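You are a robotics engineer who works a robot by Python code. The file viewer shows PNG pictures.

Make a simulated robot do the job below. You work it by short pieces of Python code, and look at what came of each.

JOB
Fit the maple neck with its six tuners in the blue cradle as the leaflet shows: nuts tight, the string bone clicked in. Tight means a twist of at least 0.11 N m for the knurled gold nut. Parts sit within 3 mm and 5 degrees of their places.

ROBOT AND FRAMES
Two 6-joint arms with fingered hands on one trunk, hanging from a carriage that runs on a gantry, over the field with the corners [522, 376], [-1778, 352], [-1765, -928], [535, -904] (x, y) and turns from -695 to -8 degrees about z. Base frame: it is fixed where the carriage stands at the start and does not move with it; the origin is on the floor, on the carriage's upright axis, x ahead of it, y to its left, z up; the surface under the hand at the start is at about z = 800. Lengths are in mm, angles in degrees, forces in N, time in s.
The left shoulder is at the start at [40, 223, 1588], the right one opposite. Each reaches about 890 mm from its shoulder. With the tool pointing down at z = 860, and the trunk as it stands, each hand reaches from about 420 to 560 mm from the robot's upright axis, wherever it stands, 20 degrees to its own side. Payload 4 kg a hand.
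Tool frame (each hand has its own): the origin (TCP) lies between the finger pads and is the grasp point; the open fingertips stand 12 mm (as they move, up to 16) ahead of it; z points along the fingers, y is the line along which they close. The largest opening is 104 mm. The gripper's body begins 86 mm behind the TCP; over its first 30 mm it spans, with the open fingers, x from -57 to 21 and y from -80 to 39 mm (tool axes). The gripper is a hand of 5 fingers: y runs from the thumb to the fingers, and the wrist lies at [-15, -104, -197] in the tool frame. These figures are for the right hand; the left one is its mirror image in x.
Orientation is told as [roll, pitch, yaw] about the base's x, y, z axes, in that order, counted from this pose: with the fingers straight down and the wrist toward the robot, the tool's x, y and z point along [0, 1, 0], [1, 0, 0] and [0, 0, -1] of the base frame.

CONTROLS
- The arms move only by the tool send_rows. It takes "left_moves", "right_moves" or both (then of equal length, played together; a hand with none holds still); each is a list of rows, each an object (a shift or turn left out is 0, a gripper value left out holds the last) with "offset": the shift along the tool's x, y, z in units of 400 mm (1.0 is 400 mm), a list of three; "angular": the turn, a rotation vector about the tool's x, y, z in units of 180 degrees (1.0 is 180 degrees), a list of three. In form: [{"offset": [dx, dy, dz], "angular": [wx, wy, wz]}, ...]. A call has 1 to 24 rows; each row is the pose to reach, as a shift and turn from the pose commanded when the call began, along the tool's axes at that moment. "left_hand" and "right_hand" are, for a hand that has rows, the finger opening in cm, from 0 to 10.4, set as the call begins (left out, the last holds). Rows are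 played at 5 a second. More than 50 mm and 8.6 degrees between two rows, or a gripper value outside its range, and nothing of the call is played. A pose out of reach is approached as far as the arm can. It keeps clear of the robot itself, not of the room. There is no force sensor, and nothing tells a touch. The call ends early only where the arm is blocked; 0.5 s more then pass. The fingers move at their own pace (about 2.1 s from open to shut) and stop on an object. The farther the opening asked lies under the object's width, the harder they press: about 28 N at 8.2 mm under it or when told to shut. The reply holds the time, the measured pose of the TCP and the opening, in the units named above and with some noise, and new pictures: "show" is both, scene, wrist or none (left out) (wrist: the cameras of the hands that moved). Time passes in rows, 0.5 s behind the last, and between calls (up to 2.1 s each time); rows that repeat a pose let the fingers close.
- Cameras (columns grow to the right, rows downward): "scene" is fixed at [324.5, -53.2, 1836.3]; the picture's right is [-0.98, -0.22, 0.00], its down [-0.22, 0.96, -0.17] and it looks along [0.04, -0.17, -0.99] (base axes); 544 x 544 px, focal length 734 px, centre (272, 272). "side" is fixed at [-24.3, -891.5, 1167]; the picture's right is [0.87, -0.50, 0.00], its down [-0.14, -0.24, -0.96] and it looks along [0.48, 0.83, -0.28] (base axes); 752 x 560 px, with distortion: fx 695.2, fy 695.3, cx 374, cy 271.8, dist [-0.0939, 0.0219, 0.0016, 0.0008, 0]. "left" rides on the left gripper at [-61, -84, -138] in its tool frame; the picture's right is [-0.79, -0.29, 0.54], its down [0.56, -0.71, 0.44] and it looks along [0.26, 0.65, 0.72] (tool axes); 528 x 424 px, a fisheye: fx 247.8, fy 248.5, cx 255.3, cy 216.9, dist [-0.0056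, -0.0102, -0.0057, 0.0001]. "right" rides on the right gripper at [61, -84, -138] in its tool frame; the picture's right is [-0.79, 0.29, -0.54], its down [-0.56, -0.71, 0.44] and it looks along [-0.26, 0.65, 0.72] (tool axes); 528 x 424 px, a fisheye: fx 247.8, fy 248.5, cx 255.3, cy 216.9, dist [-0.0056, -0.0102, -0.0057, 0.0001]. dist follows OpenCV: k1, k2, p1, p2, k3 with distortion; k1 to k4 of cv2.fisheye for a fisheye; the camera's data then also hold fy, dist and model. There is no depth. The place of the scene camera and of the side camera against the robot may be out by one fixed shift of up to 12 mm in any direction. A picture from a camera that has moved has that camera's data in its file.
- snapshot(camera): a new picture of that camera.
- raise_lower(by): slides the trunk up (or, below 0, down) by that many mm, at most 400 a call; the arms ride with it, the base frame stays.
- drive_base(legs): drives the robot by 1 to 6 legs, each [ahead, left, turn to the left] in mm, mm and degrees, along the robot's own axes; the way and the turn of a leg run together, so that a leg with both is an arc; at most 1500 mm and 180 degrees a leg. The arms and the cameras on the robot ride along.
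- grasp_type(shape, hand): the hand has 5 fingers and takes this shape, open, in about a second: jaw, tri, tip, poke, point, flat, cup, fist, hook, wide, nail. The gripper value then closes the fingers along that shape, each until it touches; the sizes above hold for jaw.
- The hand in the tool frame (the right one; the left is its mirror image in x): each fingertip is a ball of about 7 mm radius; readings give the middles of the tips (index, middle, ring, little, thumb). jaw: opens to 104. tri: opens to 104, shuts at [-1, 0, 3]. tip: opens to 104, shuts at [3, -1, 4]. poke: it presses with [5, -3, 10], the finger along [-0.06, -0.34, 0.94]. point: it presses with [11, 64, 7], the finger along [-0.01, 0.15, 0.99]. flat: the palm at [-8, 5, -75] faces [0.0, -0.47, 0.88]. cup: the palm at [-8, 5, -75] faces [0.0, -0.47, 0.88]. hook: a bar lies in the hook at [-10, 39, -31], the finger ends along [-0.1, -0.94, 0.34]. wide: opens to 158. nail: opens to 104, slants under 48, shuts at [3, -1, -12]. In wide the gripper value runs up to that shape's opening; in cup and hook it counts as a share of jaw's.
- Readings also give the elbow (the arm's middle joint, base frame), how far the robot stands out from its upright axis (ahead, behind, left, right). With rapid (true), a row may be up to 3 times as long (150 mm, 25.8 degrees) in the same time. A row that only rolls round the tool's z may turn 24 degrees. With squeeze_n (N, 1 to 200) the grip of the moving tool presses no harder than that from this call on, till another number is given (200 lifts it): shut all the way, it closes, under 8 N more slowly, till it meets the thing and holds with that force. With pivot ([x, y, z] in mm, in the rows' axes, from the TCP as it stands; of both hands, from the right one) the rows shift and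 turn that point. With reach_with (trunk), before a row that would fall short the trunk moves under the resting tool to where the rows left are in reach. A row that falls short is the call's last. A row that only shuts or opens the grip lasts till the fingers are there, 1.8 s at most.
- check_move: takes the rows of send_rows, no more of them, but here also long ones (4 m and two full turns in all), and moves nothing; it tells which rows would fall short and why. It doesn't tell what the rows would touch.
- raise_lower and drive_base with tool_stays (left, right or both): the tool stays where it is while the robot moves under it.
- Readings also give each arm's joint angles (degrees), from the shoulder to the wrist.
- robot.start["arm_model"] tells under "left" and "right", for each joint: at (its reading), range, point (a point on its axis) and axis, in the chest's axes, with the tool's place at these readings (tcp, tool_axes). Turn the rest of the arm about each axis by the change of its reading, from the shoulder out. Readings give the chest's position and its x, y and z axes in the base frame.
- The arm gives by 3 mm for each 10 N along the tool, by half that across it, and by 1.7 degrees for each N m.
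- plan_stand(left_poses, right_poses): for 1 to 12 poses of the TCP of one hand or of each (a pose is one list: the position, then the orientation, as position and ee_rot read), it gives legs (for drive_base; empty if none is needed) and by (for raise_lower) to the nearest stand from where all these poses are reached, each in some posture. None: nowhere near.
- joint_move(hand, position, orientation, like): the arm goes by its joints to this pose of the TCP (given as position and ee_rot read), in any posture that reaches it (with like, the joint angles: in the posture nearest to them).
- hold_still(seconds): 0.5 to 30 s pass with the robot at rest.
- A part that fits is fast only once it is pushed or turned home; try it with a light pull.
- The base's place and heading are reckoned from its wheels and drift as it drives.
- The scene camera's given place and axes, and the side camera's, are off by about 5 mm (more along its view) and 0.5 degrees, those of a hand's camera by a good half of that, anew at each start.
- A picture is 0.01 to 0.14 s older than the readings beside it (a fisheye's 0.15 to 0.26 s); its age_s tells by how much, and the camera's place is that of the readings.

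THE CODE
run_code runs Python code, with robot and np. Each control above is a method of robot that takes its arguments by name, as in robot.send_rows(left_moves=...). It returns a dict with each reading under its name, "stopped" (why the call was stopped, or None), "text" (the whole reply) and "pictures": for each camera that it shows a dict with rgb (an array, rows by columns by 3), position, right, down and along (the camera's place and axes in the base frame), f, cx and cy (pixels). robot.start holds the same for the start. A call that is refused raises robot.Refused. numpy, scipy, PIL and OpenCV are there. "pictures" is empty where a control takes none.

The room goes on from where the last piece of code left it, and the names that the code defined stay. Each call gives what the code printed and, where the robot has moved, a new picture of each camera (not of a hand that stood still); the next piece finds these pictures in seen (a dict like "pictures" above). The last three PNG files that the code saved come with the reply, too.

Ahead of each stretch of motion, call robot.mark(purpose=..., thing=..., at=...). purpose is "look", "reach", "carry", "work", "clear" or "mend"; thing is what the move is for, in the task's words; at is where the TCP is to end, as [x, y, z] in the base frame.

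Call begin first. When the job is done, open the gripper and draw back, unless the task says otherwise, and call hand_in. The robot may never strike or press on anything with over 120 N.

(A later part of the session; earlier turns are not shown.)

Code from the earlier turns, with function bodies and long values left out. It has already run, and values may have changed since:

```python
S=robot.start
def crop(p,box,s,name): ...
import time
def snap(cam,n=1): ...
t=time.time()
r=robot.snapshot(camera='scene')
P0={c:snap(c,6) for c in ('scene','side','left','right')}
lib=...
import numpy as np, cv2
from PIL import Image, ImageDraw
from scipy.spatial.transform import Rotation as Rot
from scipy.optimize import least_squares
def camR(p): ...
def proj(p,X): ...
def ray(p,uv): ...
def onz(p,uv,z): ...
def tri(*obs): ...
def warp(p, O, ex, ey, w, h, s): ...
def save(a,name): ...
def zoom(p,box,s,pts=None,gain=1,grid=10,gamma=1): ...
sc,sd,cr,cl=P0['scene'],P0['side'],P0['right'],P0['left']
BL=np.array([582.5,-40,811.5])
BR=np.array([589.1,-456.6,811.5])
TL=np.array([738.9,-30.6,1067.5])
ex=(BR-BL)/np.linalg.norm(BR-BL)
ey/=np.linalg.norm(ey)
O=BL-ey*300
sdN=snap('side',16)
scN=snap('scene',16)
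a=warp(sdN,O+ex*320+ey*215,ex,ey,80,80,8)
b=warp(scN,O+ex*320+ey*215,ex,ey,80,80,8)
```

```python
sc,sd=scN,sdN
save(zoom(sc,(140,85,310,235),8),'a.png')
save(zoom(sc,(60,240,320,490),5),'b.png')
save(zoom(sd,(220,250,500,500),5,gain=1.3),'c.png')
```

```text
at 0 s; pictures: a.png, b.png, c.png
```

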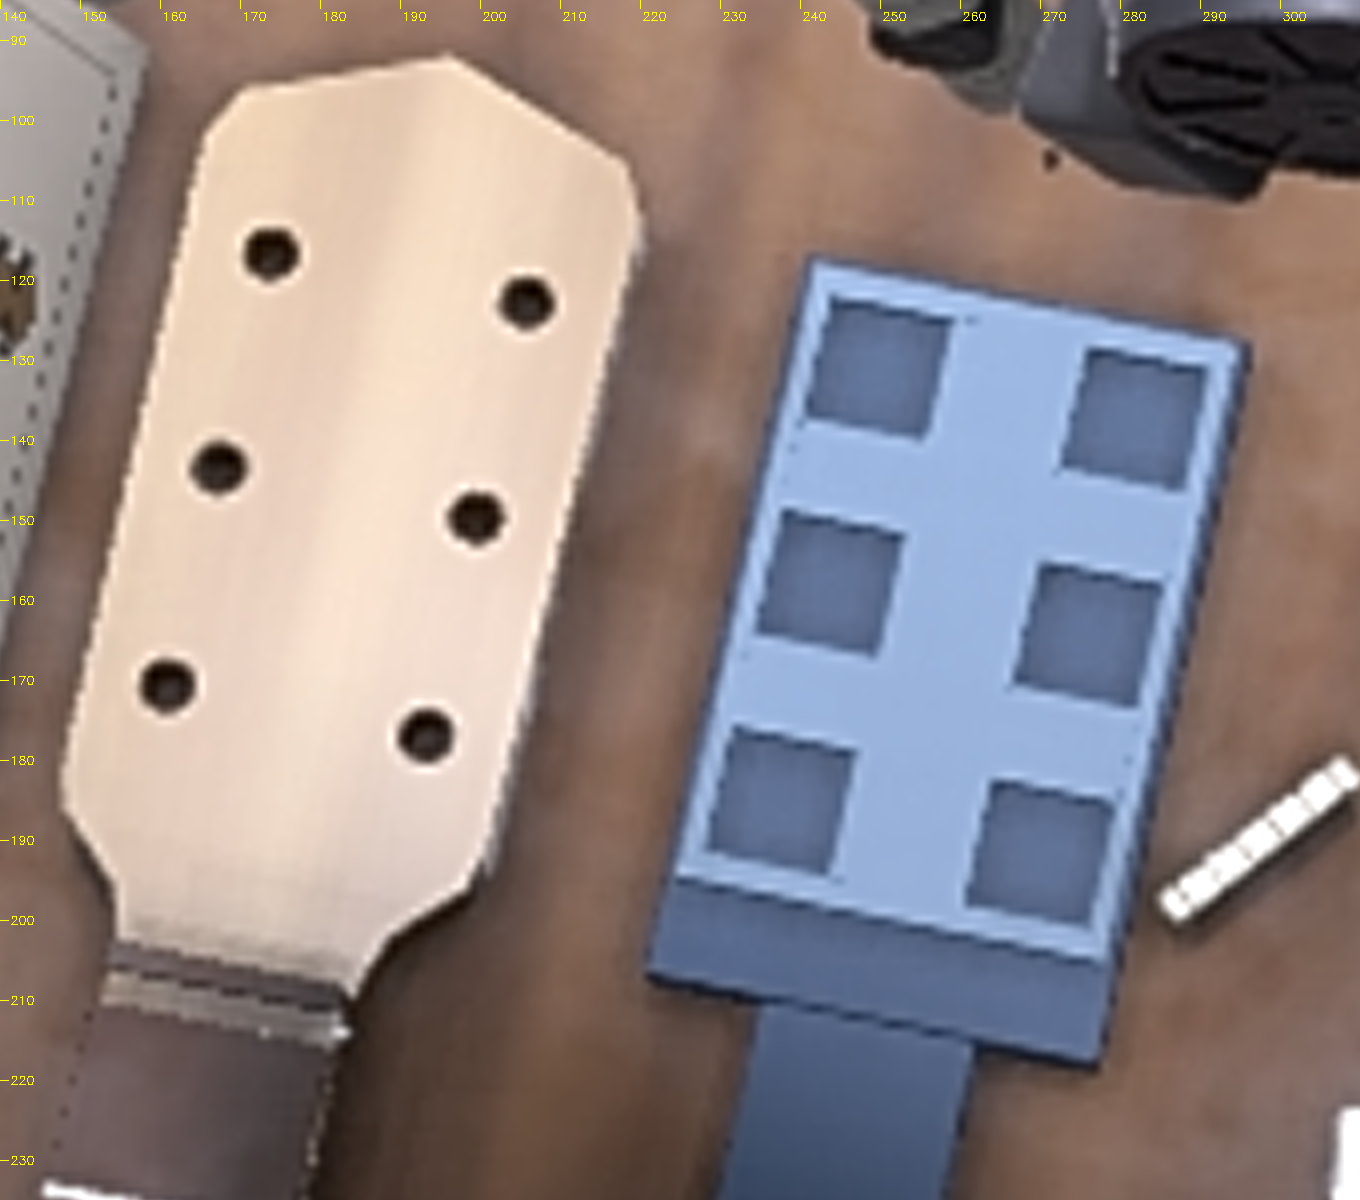

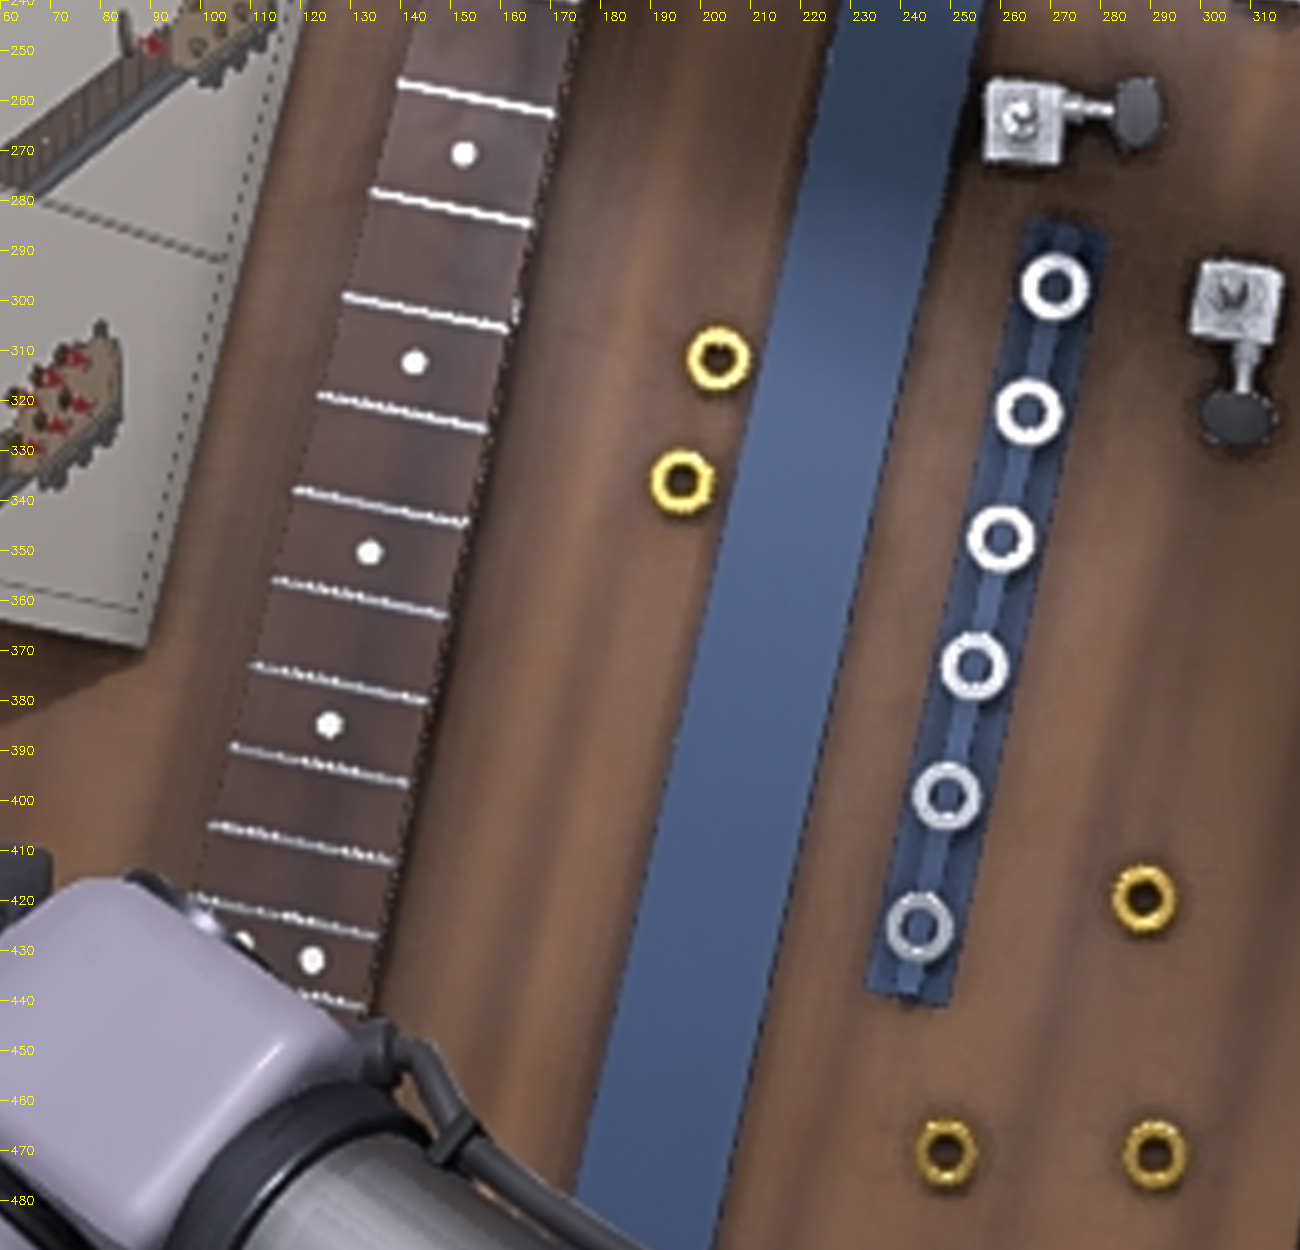

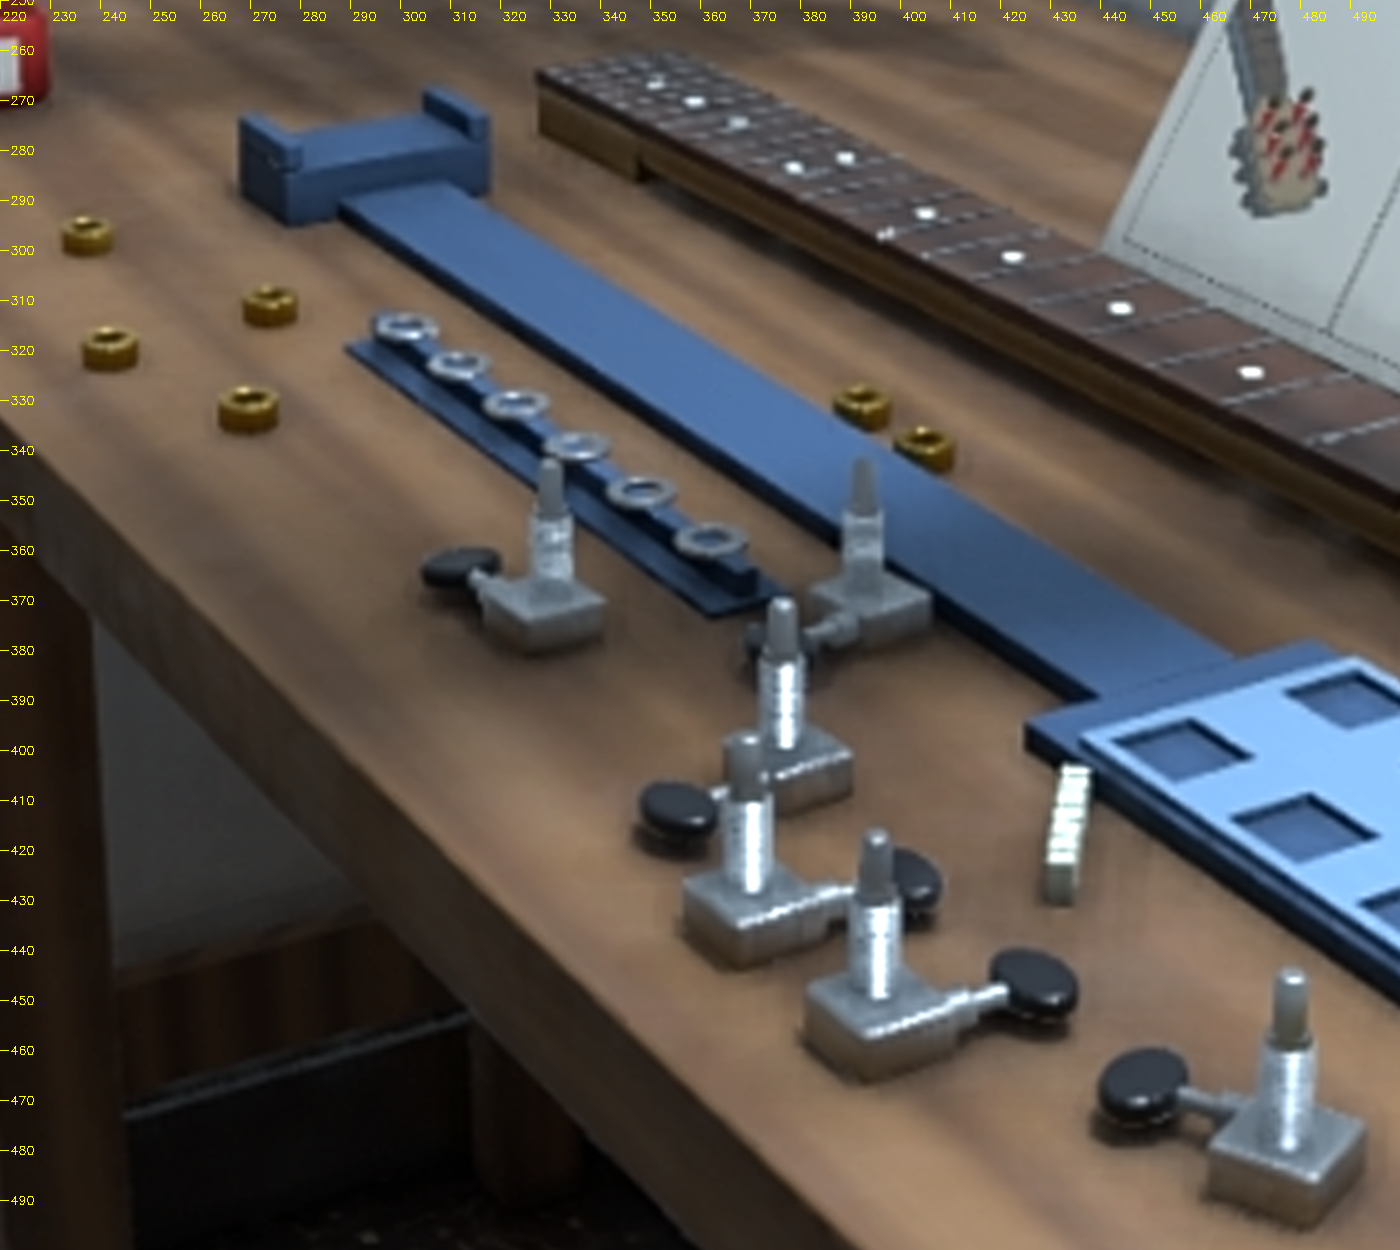

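```python
lib2=r'''
from scipy import ndimage as ndi
def blob(p,uv,r,sign,ch=None,frac=0.5):
    s=8; x0,y0=uv[0]-r,uv[1]-r
    a=zoom(p,(x0,y0,x0+2*r,y0+2*r),s,grid=0).astype(float)
    g=(a.mean(2) if ch is None else a@np.array(ch,float))*sign
    n=g.shape[0]; c=n//2
    core=np.percentile(g[c-8:c+9,c-8:c+9],70); bg=np.median(np.r_[g[0],g[-1],g[:,0],g[:,-1]])
    m=g>bg+(core-bg)*frac; L,_=ndi.label(m)
    l=np.bincount(L[c-6:c+7,c-6:c+7].ravel()); l[0]=0; m=ndi.binary_fill_holes(L==l.argmax())
    yy,xx=np.nonzero(m); return np.array([x0+xx.mean()/s,y0+yy.mean()/s])
def corr(p,c,e=None):
    # c: 6-vector in camera axes (shift mm, turn deg); e: base-frame shift + turn
    R=camR(p); q=dict(p); q['position']=p['position']+R.T@c[:3]
    R2=(R.T@Rot.from_rotvec(np.radians(c[3:6])).as_matrix()).T
    if e is not None:
        q['position']=q['position']+e[:3]; R2=R2@Rot.from_rotvec(np.radians(e[3:6])).as_matrix().T
    q['right'],q['down'],q['along']=R2; return q
'''
open('lib.py','a').write(lib2); exec(lib2)
PIC={'sc0':('scene',sc),'sd0':('side',sd),'r0':('right',cr),'l0':('left',cl)}
OBS=[]
def add(pic,name,uv,sig=0.3): OBS.append((pic,name,np.array(uv,float),sig))
H={'hF1':[(173.9,116.6),(615,392),(208.3,286)],'hF2':[(167.4,143.4),(586.8,378.2),(190,275.4)],'hF3':[(160.9,170.6),(560.7,365.8),(171.2,264)],
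   'hN1':[(205.75,122.75),(585.5,402.5),(199.2,307.6)],'hN2':[(199.5,149.6),(557.6,388),(179.8,297)],'hN3':[(193.1,176.9),(532,374.4),(160,285.4)]}
for n,u in H.items():
    for pic,uv,r in zip(('sc0','sd0','r0'),u,(6,7,5)):
        b=blob(PIC[pic][1],uv,r,-1); add(pic,n,b,0.2); 
D={'d3':[(152.6,270.6),(470.2,324.4),(100,228.4),(520,231)],'d5':[(142.8,312.4),(444,311.6),(76,209.4),(495,262.5)],'d7':[(133.8,350.4),(422.4,301.2),None,(465,291.5)],'d9':[(125.8,384.8),(405.2,292.6),None,(433.5,318)],'d12n':[(122.4,431.8),(378.8,283.4),None,(390,356)],
 'd12f':[None,(389,281.4),None,(383,342)],'d15':[None,(367.6,274.4),None,(346,371)],'d17':[None,(358.8,270.2),None,(323.5,381)],'d19':[None,(351.2,266.8),None,(304,389)]}
for n,u in D.items():
    for pic,uv,r in zip(('sc0','sd0','r0','l0'),u,(4.5,3.5,4,5)):
        if uv is None or (n=='d3' and pic=='l0'): continue
        b=blob(PIC[pic][1],uv,r,1); add(pic,n,b,0.25)
        if np.linalg.norm(b-uv)>1: print(n,pic,uv,b)
K={'pF1':[(249.8,131),(542,420.6),(186.5,339.2)],'pF2':[(243.8,158),(515,404.6),(166,328.6)],'pF3':[(237.6,185),(490.4,389.8),(144.6,316.6)],
   'pN1':[(281.6,137.2),(507,432.8),(176.8,362)],'pN2':[(275.8,164.4),(481,415.4),(155,352.2)],'pN3':[(269.9,191.6),(456.6,400),(133.4,340.4)]}
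for n,u in K.items():
    for pic,uv,r in zip(('sc0','sd0','r0'),u,(11,17,10)):
        b=blob(PIC[pic][1],uv,r,-1) if pic!='sd0' else np.array(uv); add(pic,n,b,0.3 if pic!='sd0' else 0.5)
        print(n,pic,uv,b)
W={'w1':[(271,297.4),(362.2,357.3),(51,307)],'w2':[(265.6,322.2),(348.3,347.8),(35.6,293.8)],'w3':[(260.1,347.7),(335.4,338.7),(21.8,280.6)],'w4':[(254.8,373.1),(323.2,330.3),(9,267.6)],'w5':[(249.2,399.2),(311.8,322.4),None],'w6':[(243.8,425.3),(301,314.8),None],
 'n1':[(203.6,311.8),(405,337.3),(60,253.4)],'n2':[(196.4,336.3),(392.3,328.9),(47.2,240.8)],'n3':[(288.7,419.8),(269.6,329.6),None],'n4':[(249.2,470.6),(274,309),None],'n5':[(290.8,470.9),(242,317.6),None]}
for n,u in W.items():
    for pic,uv in zip(('sc0','sd0','r0'),u):
        if uv is not None: add(pic,n,uv,0.45)
add('sd0','LTL',(520,131.5),0.7); add('l0','LTL',(265,33.5),0.7); add('r0','LTL',(136,33),0.7)
add('sc0','LBL',(89.5,369.4),0.7); add('l0','LBL',(414,275),0.7); add('r0','LBL',(66,171),0.9)
add('sc0','LBR',(158.7,92),0.7); add('sd0','LBR',(662.5,406.5),0.7); add('r0','LBR',(228,281.6),0.7)
ba=r'''
CAMS=['scene','side','right','left']
def bundle(OBS,PIC,extra=None,verbose=True,X0=None):
    cnt={}
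    for o in OBS: cnt[o[1]]=cnt.get(o[1],0)+1
    obs=[o for o in OBS if cnt[o[1]]>1]
    names=sorted({o[1] for o in obs}); pics=sorted({o[0] for o in obs if PIC[o[0]][0] in('left','right')})
    X=np.array([tri(*[(PIC[o[0]][1],o[2]) for o in obs if o[1]==n])[0] for n in names])
    ni={n:i for i,n in enumerate(names)}
    by={}
    for o in obs: by.setdefault(o[0],[]).append(o)
    by={k:(np.array([ni[o[1]] for o in v]),np.array([o[2] for o in v]),np.array([o[3] for o in v]),v) for k,v in by.items()}
    n0=27; n1=n0+6*len(pics)
    def cams(x,k):
        cam,p=PIC[k]; i=CAMS.index(cam); c=x[6*i:6*i+6]
        if cam in('scene','side'): return corr(p,c,np.r_[x[24:27],0,0,0])
        j=pics.index(k); return corr(p,c,x[n0+6*j:n0+6*j+6])
    def res(x):
        P=x[n1:].reshape(-1,3); r=[]
        for k,(ii,uv,sg,_) in by.items(): r.append(((proj(cams(x,k),P[ii])-uv)/sg[:,None]).ravel())
        r.append(x[:12]/np.tile([3,3,5,.35,.35,.35],2)); r.append(x[12:24]/np.tile([1.7,1.7,2.5,.2,.2,.2],2)); r.append(x[24:27]/6)
        r.append(x[n0:n1]/np.tile([.4,.4,.4,.07,.07,.07],len(pics)))
        if extra: r.append(np.array(extra({n:P[i] for n,i in ni.items()})))
        return np.concatenate(r)
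    s=least_squares(res,np.r_[np.zeros(n1),X.ravel()],loss='soft_l1',f_scale=2,x_scale='jac')
    x=s.x; P=x[n1:].reshape(-1,3)
    C={cam:x[6*i:6*i+6] for i,cam in enumerate(CAMS)}; C['shift']=x[24:27]
    if verbose:
        for k,v in C.items(): print(k,v)
        for k,(ii,uv,sg,v) in by.items():
            e=proj(cams(x,k),P[ii])-uv; print(k,'rms %.2f'%np.sqrt((e**2).mean()),[(o[1],np.round(q,1).tolist()) for o,q in zip(v,e) if np.linalg.norm(q)>3*o[3]], x[n0+6*pics.index(k):n0+6*pics.index(k)+6] if k in pics else '')
    return C,{n:P[i] for n,i in ni.items()},{k:cams(x,k) for k in by}
def fix(cam,p):
    return corr(p,CAL[cam],np.r_[CAL['shift'],0,0,0] if cam in('scene','side') else None)
'''
open('lib.py','a').write(ba); exec(ba)
def extra(P):
    r=[]
    for grp in (['hF1','hF2','hF3','hN1','hN2','hN3'],list(K),['w%d'%i for i in range(1,7)],['n%d'%i for i in range(1,6)],list(D)):
        z=np.array([P[n][2] for n in grp if n in P]); r+=list((z-z.mean())/0.3)
    return r
CAL,PT,PC=bundle(OBS,PIC,extra)
for n,v in PT.items(): print(n,v)
```

```text
pF1 sc0 (249.8, 131) [249.66 130.93]
pF1 sd0 (542, 420.6) [542.  420.6]
pF1 r0 (186.5, 339.2) [186.47 339.18]
pF2 sc0 (243.8, 158) [243.63 157.82]
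pF2 sd0 (515, 404.6) [515.  404.6]
pF2 r0 (166, 328.6) [165.88 328.65]
pF3 sc0 (237.6, 185) [237.47 185.08]
pF3 sd0 (490.4, 389.8) [490.4 389.8]
pF3 r0 (144.6, 316.6) [144.75 317.  ]
pN1 sc0 (281.6, 137.2) [281.88 137.26]
pN1 sd0 (507, 432.8) [507.  432.8]
pN1 r0 (176.8, 362) [176.8  362.39]
pN2 sc0 (275.8, 164.4) [275.97 164.26]
pN2 sd0 (481, 415.4) [481.  415.4]
pN2 r0 (155, 352.2) [155.27 352.23]
pN3 sc0 (269.9, 191.6) [270.02 191.63]
pN3 sd0 (456.6, 400) [456.6 400. ]
pN3 r0 (133.4, 340.4) [133.41 340.72]
scene [-1.52  0.47 -1.35  0.05 -0.29  0.18]
side [-1.36  1.   -0.3  -0.13  0.27  0.08]
right [-0.18  0.24  2.61  0.    0.01 -0.09]
left [-0.39 -0.23 -2.86 -0.09 -0.06 -0.1 ]
shift [-0.08  5.12 -2.11]
sc0 rms 0.17 [] 
sd0 rms 0.13 [] 
r0 rms 0.16 [] [ 0.03 -0.01 -0.05 -0.01  0.    0.01]
l0 rms 0.05 [] [-0.03 -0.01  0.06  0.    0.    0.02]
LBL [590.43 -32.42 800.59]
LBR [ 595.98 -452.58  803.79]
LTL [ 740.44  -31.01 1065.26]
d12f [538.93  39.22 826.12]
d12n [518.83  38.75 826.1 ]
d15 [528.    91.02 826.18]
d17 [527.49 120.97 826.17]
d19 [527.   147.71 826.06]
d3 [ 532.76 -183.93  826.12]
d5 [ 531.88 -123.83  826.15]
d7 [530.83 -70.5  826.12]
d9 [530.01 -22.92 826.15]
hF1 [ 560.63 -414.52  815.03]
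hF2 [ 559.94 -372.53  815.06]
hF3 [ 559.29 -330.53  815.02]
hN1 [ 512.7  -415.5   815.09]
hN2 [ 512.11 -373.4   815.1 ]
hN3 [ 511.31 -331.39  815.16]
n1 [ 451.97 -144.98  809.68]
n2 [ 453.71 -109.3   809.66]
n3 [303.41 -25.16 809.66]
n4 [341.45  52.33 809.66]
n5 [286.2   40.54 809.66]
pF1 [ 447.21 -417.95  812.62]
pF2 [ 446.78 -376.05  812.62]
pF3 [ 446.4  -334.02  812.63]
pN1 [ 399.24 -418.62  812.62]
pN2 [ 398.91 -376.69  812.67]
pN3 [ 398.36 -334.68  812.61]
w1 [ 363.6  -184.55  814.53]
w2 [ 363.22 -148.65  814.52]
w3 [ 362.95 -112.51  814.51]
w4 [362.38 -76.61 814.54]
w5 [362.02 -40.49 814.51]
w6 [361.44  -4.68 814.55]
at 0 s; pictures: none, as the robot has not moved
```

```python
def ortho(p,cx,cy,z,w,h,s,grid=10,gain=1,pts=None):
    # view from above: up = +x, left = +y
    a=warp(p,[cx+h/2,cy+w/2,z],[0,-1,0],[-1,0,0],w,h,s)
    a=np.clip(a*gain,0,255).astype(np.uint8).copy()
    if grid:
        for y in range(int(np.ceil((cy-w/2)/grid)*grid),int(cy+w/2)+1,grid):
            c=int(round((cy+w/2-y)*s)); cv2.line(a,(c,0),(c,8),(255,255,0),1); cv2.putText(a,str(y),(c+2,20),0,0.4,(255,255,0),1)
        for x in range(int(np.ceil((cx-h/2)/grid)*grid),int(cx+h/2)+1,grid):
            r=int(round((cx+h/2-x)*s)); cv2.line(a,(0,r),(8,r),(255,255,0),1); cv2.putText(a,str(x),(10,r+4),0,0.4,(255,255,0),1)
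    if pts is not None:
        for q in pts: cv2.circle(a,(int(round((cy+w/2-q[1])*s)),int(round((cx+h/2-q[0])*s))),2,(255,0,0),-1)
    return a
SC,SD,CR,CL=PC['sc0'],PC['sd0'],PC['r0'],PC['l0']
save(ortho(SC,340,-310,812,340,170,4),'a.png')
save(ortho(CR,340,-310,812,340,170,4),'b.png')
# heights from the side view
def height(p,uv,xy):
    d=ray(p,uv); o=p['position']; t=((np.array(xy)-o[:2])@d[:2])/(d[:2]@d[:2]); X=o+t*d; return X
print('T1 top',tri((SD,(478,444.5)),(CR,(192.8,413.2))))
print('T1 body corners',onz(SD,(480,488.5),812),onz(SD,(462,480),812),onz(SD,(493,478),812))
print('cradle corner',tri((SD,(507,449)),(SC,(296.3,128))),tri((SD,(425,394.6)),(SC,(277.2,217.6)),(CR,(111.4,338.4))))
c=tri((SD,(425,394.6)),(SC,(277.2,217.6)),(CR,(111.4,338.4)))[0]; print(height(SD,(425,399.8),c[:2]))
c=onz(SD,(507,449),809.5); print(c,height(SD,(507,455),c[:2]))
c=onz(SD,(598,416),815); print(c,height(SD,(597.6,427),c[:2]))
save(zoom(SD,(420,390,510,505),11,gain=1.3,grid=5),'c.png')
```

```text
T1 top (array([ 322.46, -467.08,  846.95]), [0.17349801126069794, 0.1734980112608348])
T1 body corners [ 315.98 -480.6   812.  ] [ 310.39 -461.98  812.  ] [ 336.17 -473.67  812.  ]
cradle corner (array([ 382.17, -438.42,  809.39]), [0.2953536122130627, 0.29535361221306733]) (array([ 380.65, -300.03,  808.69]), [0.3492782066175417, 0.4966838210703326, 0.7677953285966596])
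[ 380.48 -299.92  802.18]
[ 382.36 -438.63  809.5 ] [ 382.66 -438.9   802.9 ]
[ 501.15 -444.35  815.  ] [ 501.69 -445.    802.2 ]
at 0 s; pictures: a.png, b.png, c.png
```

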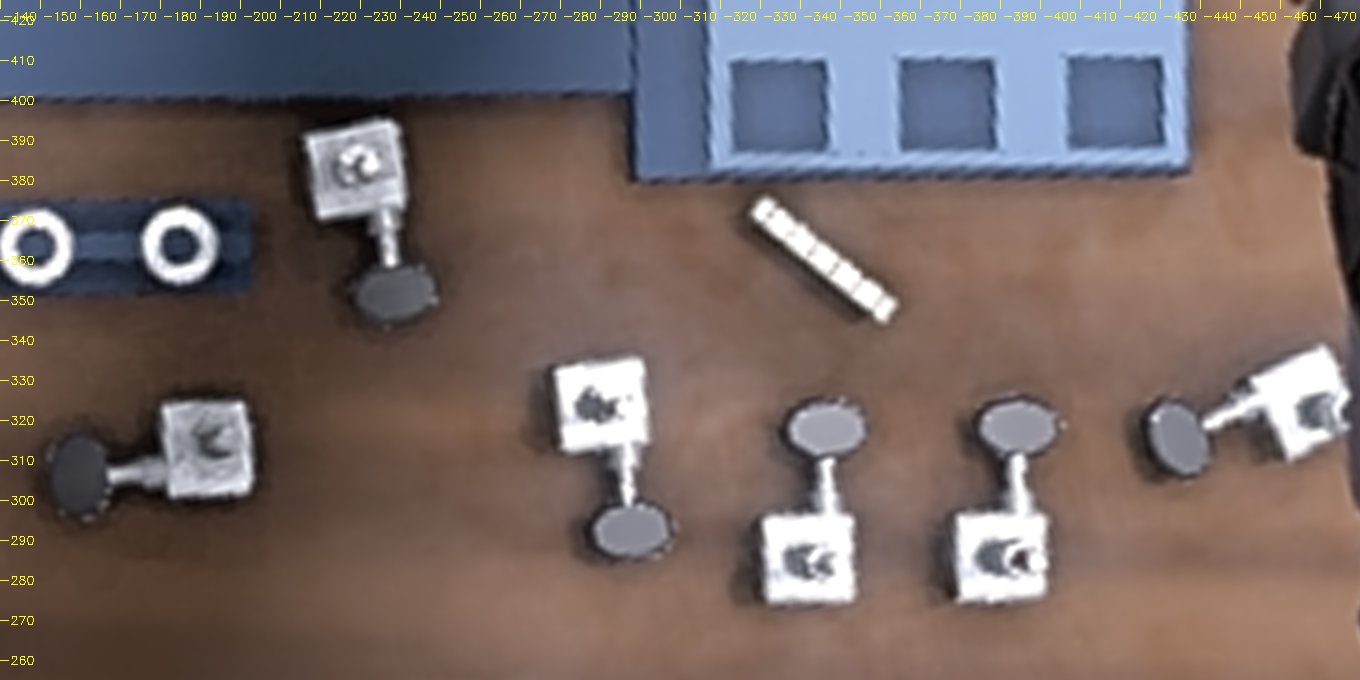

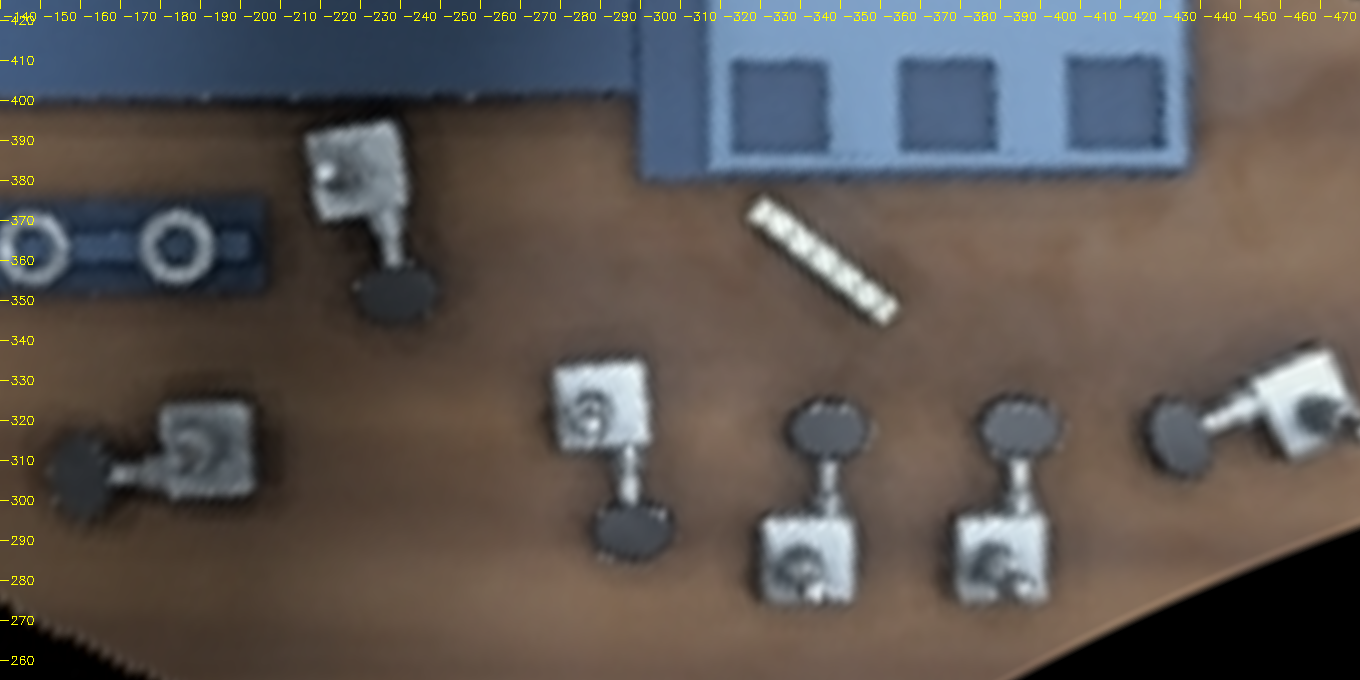

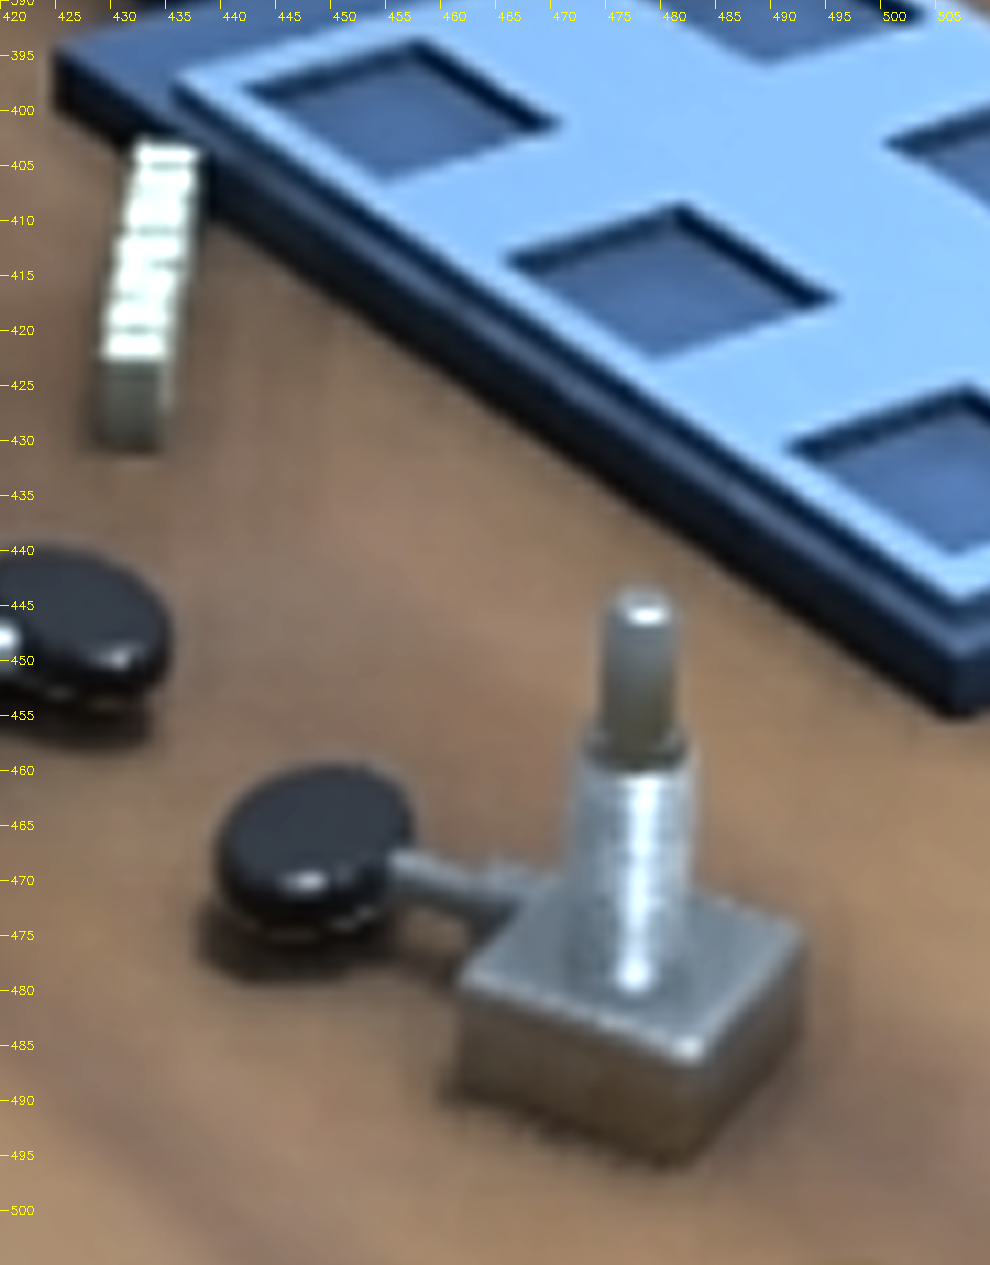

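```python
lib3=r'''
R0=np.array([[0,1,0],[1,0,0],[0,0,-1.]]).T   # columns: tool axes in base
def rpy2R(rpy): return Rot.from_euler('xyz',rpy,degrees=True).as_matrix()@R0
def R2rpy(R): return Rot.from_matrix(R@R0.T).as_euler('xyz',degrees=True)
def Rz(a): return Rot.from_euler('z',a,degrees=True).as_matrix()
def RV(v): return Rot.from_rotvec(np.radians(v)).as_matrix()
JI=[0,1,3,4,5,6]
def fk(h,q,chest=np.zeros(3),pts=False):
    m=AM[h]; R=np.eye(3); t=np.zeros(3); P=[]
    for i in range(7):
        p=np.array(m['point'][i]); P.append(R@p+t+chest)
        if i==2: continue
        a=np.array(m['axis'][i]); a=a/np.linalg.norm(a)
        Ri=Rot.from_rotvec(a*np.radians(q[i]-m['at'][i])).as_matrix()
        t=t+R@(p-Ri@p); R=R@Ri
    T=np.array(m['tool_axes']).T; U,_,Vt=np.linalg.svd(T)
    out=(R@np.array(m['tcp'])+t+chest,R@U@Vt)
    return out+(np.array(P),) if pts else out
def ik(h,p,R,q0,chest,margin=2):
    rg=np.array(AM[h]['range'])[JI]; lo=rg[:,0]+margin; hi=rg[:,1]-margin
    def f(x):
        q=np.zeros(7); q[JI]=x; pp,RR=fk(h,q,chest)
        return np.r_[pp-p,Rot.from_matrix(RR@R.T).as_rotvec()*300]
    s=least_squares(f,np.clip(np.array(q0)[JI],lo+1e-3,hi-1e-3),bounds=(lo,hi),max_nfev=60)
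    q=np.zeros(7); q[JI]=s.x; return q,np.linalg.norm(s.fun)
'''
open('lib.py','a').write(lib3); exec(lib3)
AM=S['arm_model']
def yawrange(h,p,chest,tilt=None,step=10,show=False):
    q,e=ik(h,np.array(p,float),rpy2R([0,0,0]),AM[h]['at'],chest)
    if e>1: return None
    out=[]
    for sg in(-1,1):
        qq=q; y=0
        while abs(y)<360:
            q2,e=ik(h,np.array(p,float),rpy2R([0,0,y+sg*step]),qq,chest)
            if e>1 or np.abs(q2-qq).max()>45: break
            qq=q2; y+=sg*step
            if show and y%30==0: print(y,qq)
        out.append(y)
    return out
for dz in (0,-100,-200,-300):
    ch=np.array([0,0,1588+dz])
    print(dz,[(p,yawrange('right',p,ch)) for p in ([322,-465,830],[285,-340,830],[313,-192,830],[447,-418,850],[399,-334,850])])
```

```text
0 [([322, -465, 830], [-20, 20]), ([285, -340, 830], [-10, 100]), ([313, -192, 830], [0, 0]), ([447, -418, 850], [-70, 10]), ([399, -334, 850], [-100, 60])]
-100 [([322, -465, 830], [-180, 140]), ([285, -340, 830], [-170, 160]), ([313, -192, 830], [-70, 170]), ([447, -418, 850], [-130, 70]), ([399, -334, 850], [-170, 160])]
-200 [([322, -465, 830], [-140, 130]), ([285, -340, 830], [-130, 120]), ([313, -192, 830], [0, 110]), ([447, -418, 850], [-160, 150]), ([399, -334, 850], [-130, 110])]
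-300 [([322, -465, 830], None), ([285, -340, 830], [-110, 120]), ([313, -192, 830], None), ([447, -418, 850], [-110, 100]), ([399, -334, 850], [-100, 100])]
at 0 s; pictures: none, as the robot has not moved
```

```python
n6=onz(SD,(237.4,295.3),809.66); print(n6)
def reachyaws(h,p,chest,yaws=range(-90,121,30)):
    o=[]
    q0=AM[h]['at']
    for y in yaws:
        best=9e9
        for seed in ([0,18,0,110,15,-68,y if h=='right' else -y],[30,-10,0,60,-20,-40,0]):
            q,e=ik(h,np.array(p,float),rpy2R([0,0,y]),seed,chest); best=min(best,e)
            if e<1: break
        if best<1:o.append(y)
    return o
pts={'T1':[322,-465,830],'T3':[285,-342,830],'T6':[313,-192,830],'w1':[363,-185,820],'w6':[361,-5,820],'n1':[452,-145,815],'n3':[303,-25,815],'n4':[341,52,815],'n5':[286,40,815],'n6':[n6[0],n6[1],815],'pF1':[447,-418,850],'pN3':[398,-334,850]}
for ch in ([0,0,1450],[-80,0,1430],[-50,100,1420]):
    print(ch)
    for n,p in pts.items(): print('  ',n,reachyaws('right',p,np.array(ch)))
```

```text
[315.48 143.32 809.66]
[0, 0, 1450]
   T1 [-90, -60, -30, 0, 30, 60, 90, 120]
   T3 [-90, -60, -30, 0, 30, 60, 90, 120]
   T6 [-30, 0, 30, 60, 90, 120]
   w1 [-30, 0, 30, 60, 90, 120]
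   w6 []
   n1 [-30, 0, 30, 60, 90, 120]
   n3 []
   n4 []
   n5 []
   n6 []
   pF1 [-90, -60, -30, 0, 30, 60, 90]
   pN3 [-90, -60, -30, 0, 30, 60, 90, 120]
[-80, 0, 1430]
   T1 [-90, -60, -30, 0, 30, 60, 90]
   T3 [-90, -60, -30, 0, 30, 60, 90, 120]
   T6 [-30, 0, 30, 60, 90, 120]
   w1 [-90, -60, -30, 0, 30, 60, 90, 120]
   w6 [90, 120]
   n1 [-60, -30, 0, 30, 60, 90]
   n3 [90, 120]
   n4 []
   n5 []
   n6 []
   pF1 [-90, -60, -30, 0, 30, 60]
   pN3 [-90, -60, -30, 0, 30, 60, 90, 120]
[-50, 100, 1420]
   T1 [-90, -60, -30, 0, 30, 60]
   T3 [-90, -60, -30, 0, 30, 60, 90, 120]
   T6 [-90, -60, -30, 0, 30, 60, 90, 120]
   w1 [-90, -60, -30, 0, 30, 60, 90, 120]
   w6 [30, 60, 90, 120]
   n1 [-90, -60, -30, 0, 30, 60, 90]
   n3 [30, 60, 90, 120]
   n4 [60, 90, 120]
   n5 [60, 90, 120]
   n6 []
   pF1 [-90, -60, -30, 0, 30]
   pN3 [-90, -60, -30, 0, 30, 60, 90]
at 0 s; pictures: none, as the robot has not moved
```

```python
print(np.array([q['position'] for q in P0['right']['all']]))
print(np.array([q['along'] for q in P0['right']['all']])*100)
print(S['pictures']['right']['position'], S['right_position'])
print([m for m in dir(robot) if not m.startswith('_')])
# tuner outline overlay
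def tuner_outline(c,a,hand,z=812.6):
    R=Rz(a)[:2,:2]; s=-5 if hand=='R' else 5
    sq=np.array([[11,11],[-11,11],[-11,-11],[11,-11],[11,11]])
    t=np.linspace(0,2*np.pi,24); el=np.c_[32+8*np.cos(t),s+10*np.sin(t)]
    return [np.c_[sq@R.T+c,np.full(5,z)],np.c_[el@R.T+c,np.full(24,z-2)]]
def draw(a,p,box,s,polys,col=(255,0,0)):
    for P in polys:
        P=np.asarray(P,float)
        uv=(proj(p,P)-np.array(box[:2]))*s
        cv2.polylines(a,[np.round(uv*16).astype(np.int32)],False,col,1,cv2.LINE_AA,4)
    return a
TU={'T1':([322.6,-465],114,'R'),'T2':([285.7,-390.2],0.5,'R'),'T3':([285.4,-342],0,'R'),'T4':([323.7,-290.4],183.5,'L'),'T5':([382.8,-229],189,'L'),'T6':([313,-191.7],91,'L')}
pol=sum([tuner_outline(np.array(c),a,h) for c,a,h in TU.values()],[])
box=(245,100,375,340); A=draw(zoom(SC,box,5.5,gain=0.9),SC,box,5.5,pol)
box=(15,295,205,424); B=draw(zoom(CR,box,7),CR,box,7,pol)
save(A,'a.png'); save(B,'b.png')
```

```text
[[ 380.6 -291.8 1257.9]
 [ 380.6 -291.8 1257.9]
 [ 380.6 -291.8 1257.9]
 [ 380.6 -291.8 1257.9]
 [ 380.6 -291.8 1257.9]
 [ 380.6 -291.8 1257.9]]
[[ 64.67 -25.68 -71.82]
 [ 64.67 -25.68 -71.82]
 [ 64.67 -25.68 -71.82]
 [ 64.67 -25.68 -71.82]
 [ 64.67 -25.68 -71.82]
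 [ 64.67 -25.68 -71.82]]
[ 380.6 -291.8 1257.9] [462.8, -352.3, 1120.8]
['Refused', 'start']
at 0 s; pictures: a.png, b.png
```

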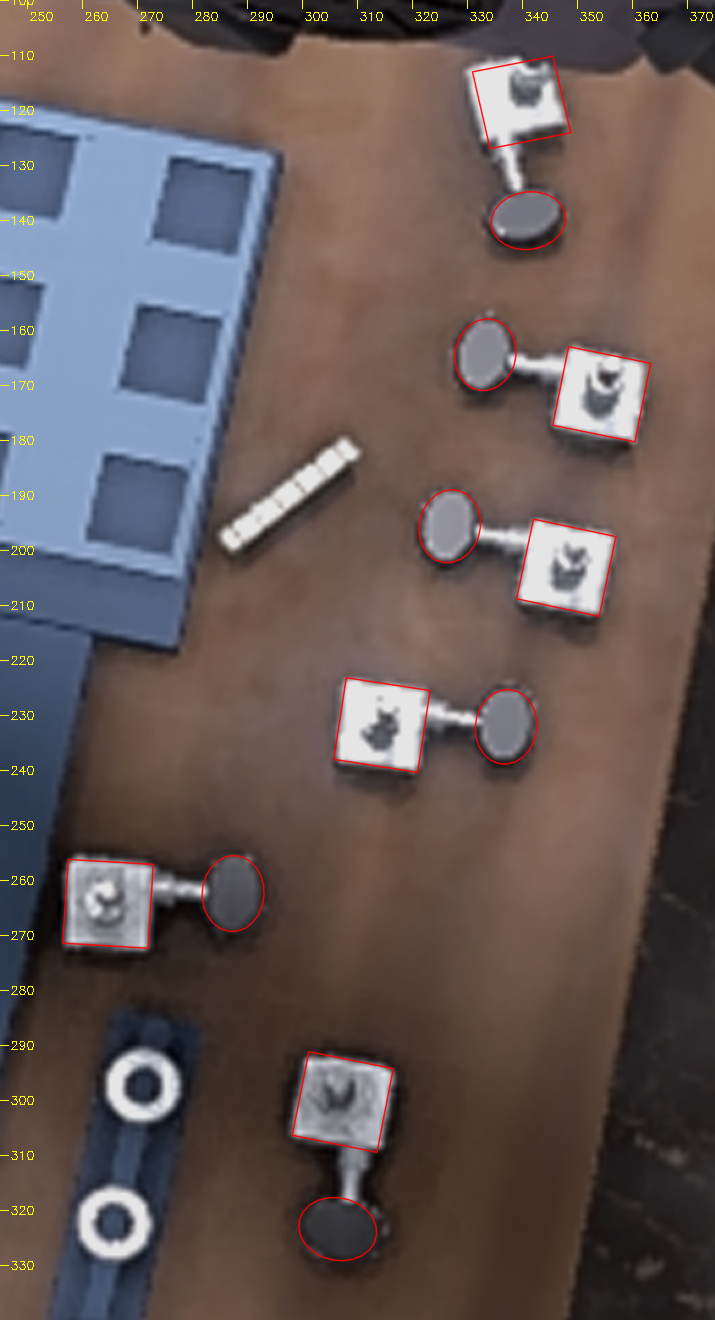

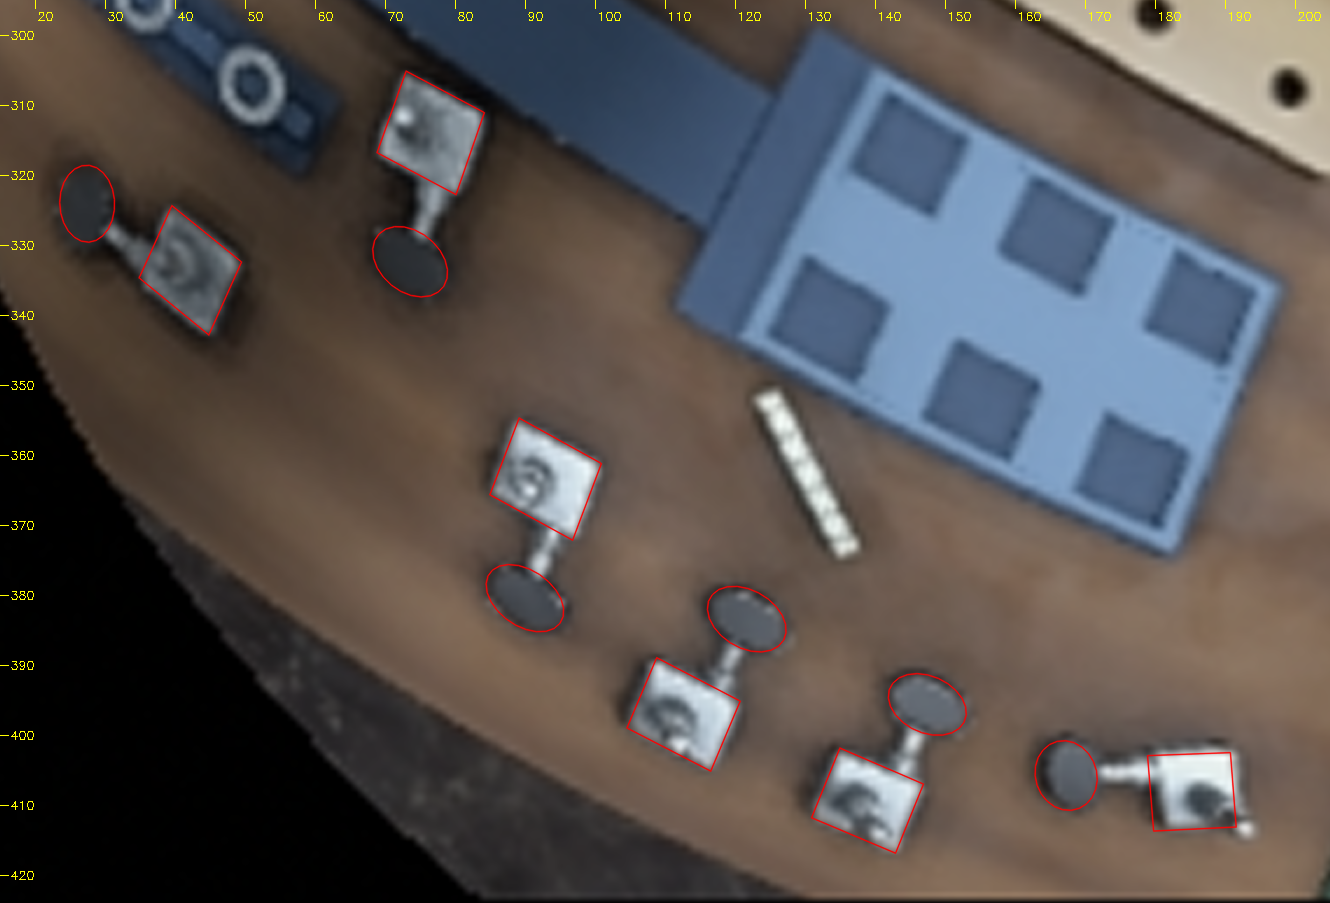

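```python
lib4=r'''
LOG=[]
def meas(r,h): return np.array(r[h+'_position'],float),rpy2R(r[h+'_ee_rot'])
def brief(r,hs=('right',)):
    global LAST
    LAST=r
    print('t',r['clock'],'stopped',r['stopped'],'chest',r['chest position'])
    for h in hs:
        p,R=meas(r,h); pc,Rc=CMD[h]
        print(' ',h,p,r[h+'_ee_rot'],'w',r[h+'_gripper_width'],'| meas-cmd',p-pc,np.degrees(Rot.from_matrix(R@Rc.T).as_rotvec()),'q',r[h+'_joint angles'])
def rows_for(h,poses):
    p0,R0_=CMD[h]
    return [{'offset':(R0_.T@(np.asarray(p,float)-p0)/400).tolist(),'angular':(Rot.from_matrix(R0_.T@R).as_rotvec()/np.pi).tolist()} for p,R in poses]
def asR(o): return o if np.ndim(o)==2 else (rpy2R([0,0,o]) if np.ndim(o)==0 else rpy2R(o))
def path(h,wps,v=40,w=8,blend=20,n=None,start=None,ease=True):
    # smooth path through waypoints [(p,ori[,vmax])], corners rounded; gives poses, one a row
    p0,Ra=start or CMD[h]
    P=[np.array(p0,float)]; Rs=[Ra]; V=[]
    for q in wps: P.append(np.array(q[0],float)); Rs.append(asR(q[1])); V.append(q[2] if len(q)>2 else v)
    dp=[];dq=[];dv=[]
    for i in range(len(P)-1):
        rv=Rot.from_matrix(Rs[i+1]@Rs[i].T).as_rotvec(); L=np.linalg.norm(P[i+1]-P[i]); A=np.degrees(np.linalg.norm(rv))
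        T=max(L/V[i],A/w,1e-3); m=max(2,int(np.ceil(T*40)))
        for k in range(m):
            dp.append(P[i]+(P[i+1]-P[i])*k/m); dq.append(Rot.from_rotvec(rv*k/m).as_matrix()@Rs[i])
    dp.append(P[-1]); dq.append(Rs[-1]); dp=np.array(dp); dq=np.array(dq)
    k=int(blend/20*40) if ease else 0   # box filter over about one row: rounds corners, eases in and out
    if k>1:
        pad=lambda a:np.concatenate([np.repeat(a[:1],k,0),a,np.repeat(a[-1:],k,0)])
        def box(a):
            c=np.cumsum(np.concatenate([np.zeros_like(a[:1]),pad(a)]),0); return (c[k:]-c[:-k])/k
        dp=box(dp); dq=box(dq)
    N=n or max(1,int(np.ceil((len(dp)-1)/40-0.1)))
    out=[]
    for j in range(1,N+1):
        i=int(round(j*(len(dp)-1)/N)); U,_,Vt=np.linalg.svd(dq[i]); out.append((dp[i],U@Vt))
    out[-1]=(P[-1],Rs[-1]); return out
def play(R=None,L=None,rh=None,lh=None,sq=None,show=None,quiet=False,**kw):
    n=len(R or L); r=None
    for s in range(0,n,24):
        a=dict(kw)
        if R: a['right_moves']=rows_for('right',R[s:s+24])
        if L: a['left_moves']=rows_for('left',L[s:s+24])
        if rh is not None and R: a['right_hand']=rh/10
        if lh is not None and L: a['left_hand']=lh/10
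        if sq is not None: a['squeeze_n']=sq
        if show: a['show']=show
        r=robot.send_rows(**a)
        if R: CMD['right']=(np.array(R[s:s+24][-1][0],float),R[s:s+24][-1][1])
        if L: CMD['left']=(np.array(L[s:s+24][-1][0],float),L[s:s+24][-1][1])
        LOG.append((dict(CMD),{k:v for k,v in r.items() if k!='pictures'}))
        if r['stopped'] or 'short' in r['text']:
            print('!!',r['text']); brief(r,[h for h,x in(('right',R),('left',L)) if x]); raise RuntimeError('stopped')
    if not quiet: brief(r,[h for h,x in(('right',R),('left',L)) if x])
    else: globals()['LAST']=r
    return r
def go(h,wps,hand=None,sq=None,quiet=False,**kw):
    P=path(h,wps,**kw)
    return play(R=P,rh=hand,sq=sq,quiet=quiet) if h=='right' else play(L=P,lh=hand,sq=sq,quiet=quiet)
def grip(h,w,sq=None,n=1,quiet=False):
    P=[CMD[h]]*n
    return play(R=P,rh=w,sq=sq,quiet=quiet) if h=='right' else play(L=P,lh=w,sq=sq,quiet=quiet)
def check(h,poses):
    r=robot.check_move(**{h+'_moves':rows_for(h,poses)}); print(r['text'])
'''
open('lib.py','a').write(lib4); exec(lib4)
CMD={'right':(np.array([463.9,-352.6,1121.2]),rpy2R([0,0,0])),'left':(np.array([617.6,77.9,981.4]),rpy2R([0,0,0]))}
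MOUNT={}
for h in('right','left'):
    p,R=meas(S,h); q=S['pictures'][h]; MOUNT[h]=(R.T@(q['position']-p),camR(q)@R); print(MOUNT[h])
robot.mark(purpose='reach',thing='tuner',at=[285.7,-390,826])
r=robot.raise_lower(by=-140,tool_stays='left'); print(r['text'])
r=robot.grasp_type(shape='tri',hand='right'); print(r['text'])
```

```text
(array([  60.5 ,  -81.96, -137.24]), array([[-0.79,  0.29, -0.54],
       [-0.56, -0.71,  0.44],
       [-0.26,  0.65,  0.72]]))
(array([ -60.75,  -83.41, -137.6 ]), array([[-0.79, -0.29,  0.54],
       [ 0.56, -0.7 ,  0.44],
       [ 0.25,  0.65,  0.72]]))
clock: 0.5
left_position: [617.7, 77.8, 981.1]
left_ee_rot: [-0.1, 0.0, 0.1]
left_gripper_width: 103.6
left_shape: jaw
left_fingertips: [[-11.1, 58.1, 3.6], [10.6, 59.0, 3.5], [30.7, 58.8, 0.3], [54.1, 55.3, -17.7], [-0.5, -58.9, 1.6]]
left_joint angles: [31.3, -17.0, 0.0, 30.2, -36.5, -29.3, 31.1]
left_elbow: [237.1, 120.9, 1321.1]
left hand out of reach, approached as far as the arm can: row 1
right_position: [463.9, -353.1, 1120.1]
right_ee_rot: [0.0, -0.1, 0.0]
right_gripper_width: 103.7
right_shape: jaw
right_fingertips: [[11.0, 57.8, 2.3], [-10.2, 59.1, 4.8], [-32.0, 59.1, 0.1], [-55.6, 55.7, -17.5], [-0.1, -59.2, 1.1]]
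right_joint angles: [-3.7, 18.0, 0.0, 110.0, 14.6, -68.5, 6.5]
right_elbow: [48.3, -331.6, 1258.3]
trunk travel left (down, up): [-759.0, 41.0]
robot x, y, heading: [0.2, 1.9, -0.0]
stands out: [694.0, 94.0, 292.0, 415.0]
chest position: [-0.8, 0.1, 1587.8]
chest axes: [[1.0, 0.0, 0.0], [0.0, 1.0, 0.0], [0.0, 0.0, 1.0]]
clock: 1.4
left_position: [617.7, 77.9, 981.0]
left_ee_rot: [0.0, 0.0, 0.1]
left_gripper_width: 103.6
left_shape: jaw
left_fingertips: [[-11.1, 58.1, 3.6], [10.6, 59.0, 3.5], [30.7, 58.8, 0.3], [54.1, 55.3, -17.7], [-0.5, -58.9, 1.6]]
left_joint angles: [31.3, -17.0, 0.0, 30.2, -36.5, -29.3, 31.1]
left_elbow: [237.1, 120.9, 1321.1]
right_position: [463.8, -353.0, 1120.1]
right_ee_rot: [0.0, -0.1, 0.0]
right_gripper_width: 103.9
right_shape: tri
right_fingertips: [[11.0, 57.8, 2.3], [-10.2, 59.1, 4.8], [-25.8, -6.9, -51.8], [-41.4, -10.4, -55.6], [-0.1, -59.2, 1.1]]
right_joint angles: [-3.7, 18.0, 0.0, 110.0, 14.6, -68.5, 6.5]
right_elbow: [47.0, -328.2, 1261.8]
trunk travel left (down, up): [-759.0, 41.0]
robot x, y, heading: [0.2, 1.9, -0.0]
stands out: [694.0, 94.0, 292.0, 415.0]
chest position: [-0.8, 0.1, 1587.8]
chest axes: [[1.0, 0.0, 0.0], [0.0, 1.0, 0.0], [0.0, 0.0, 1.0]]
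at 1 s; pictures: scene, side
```

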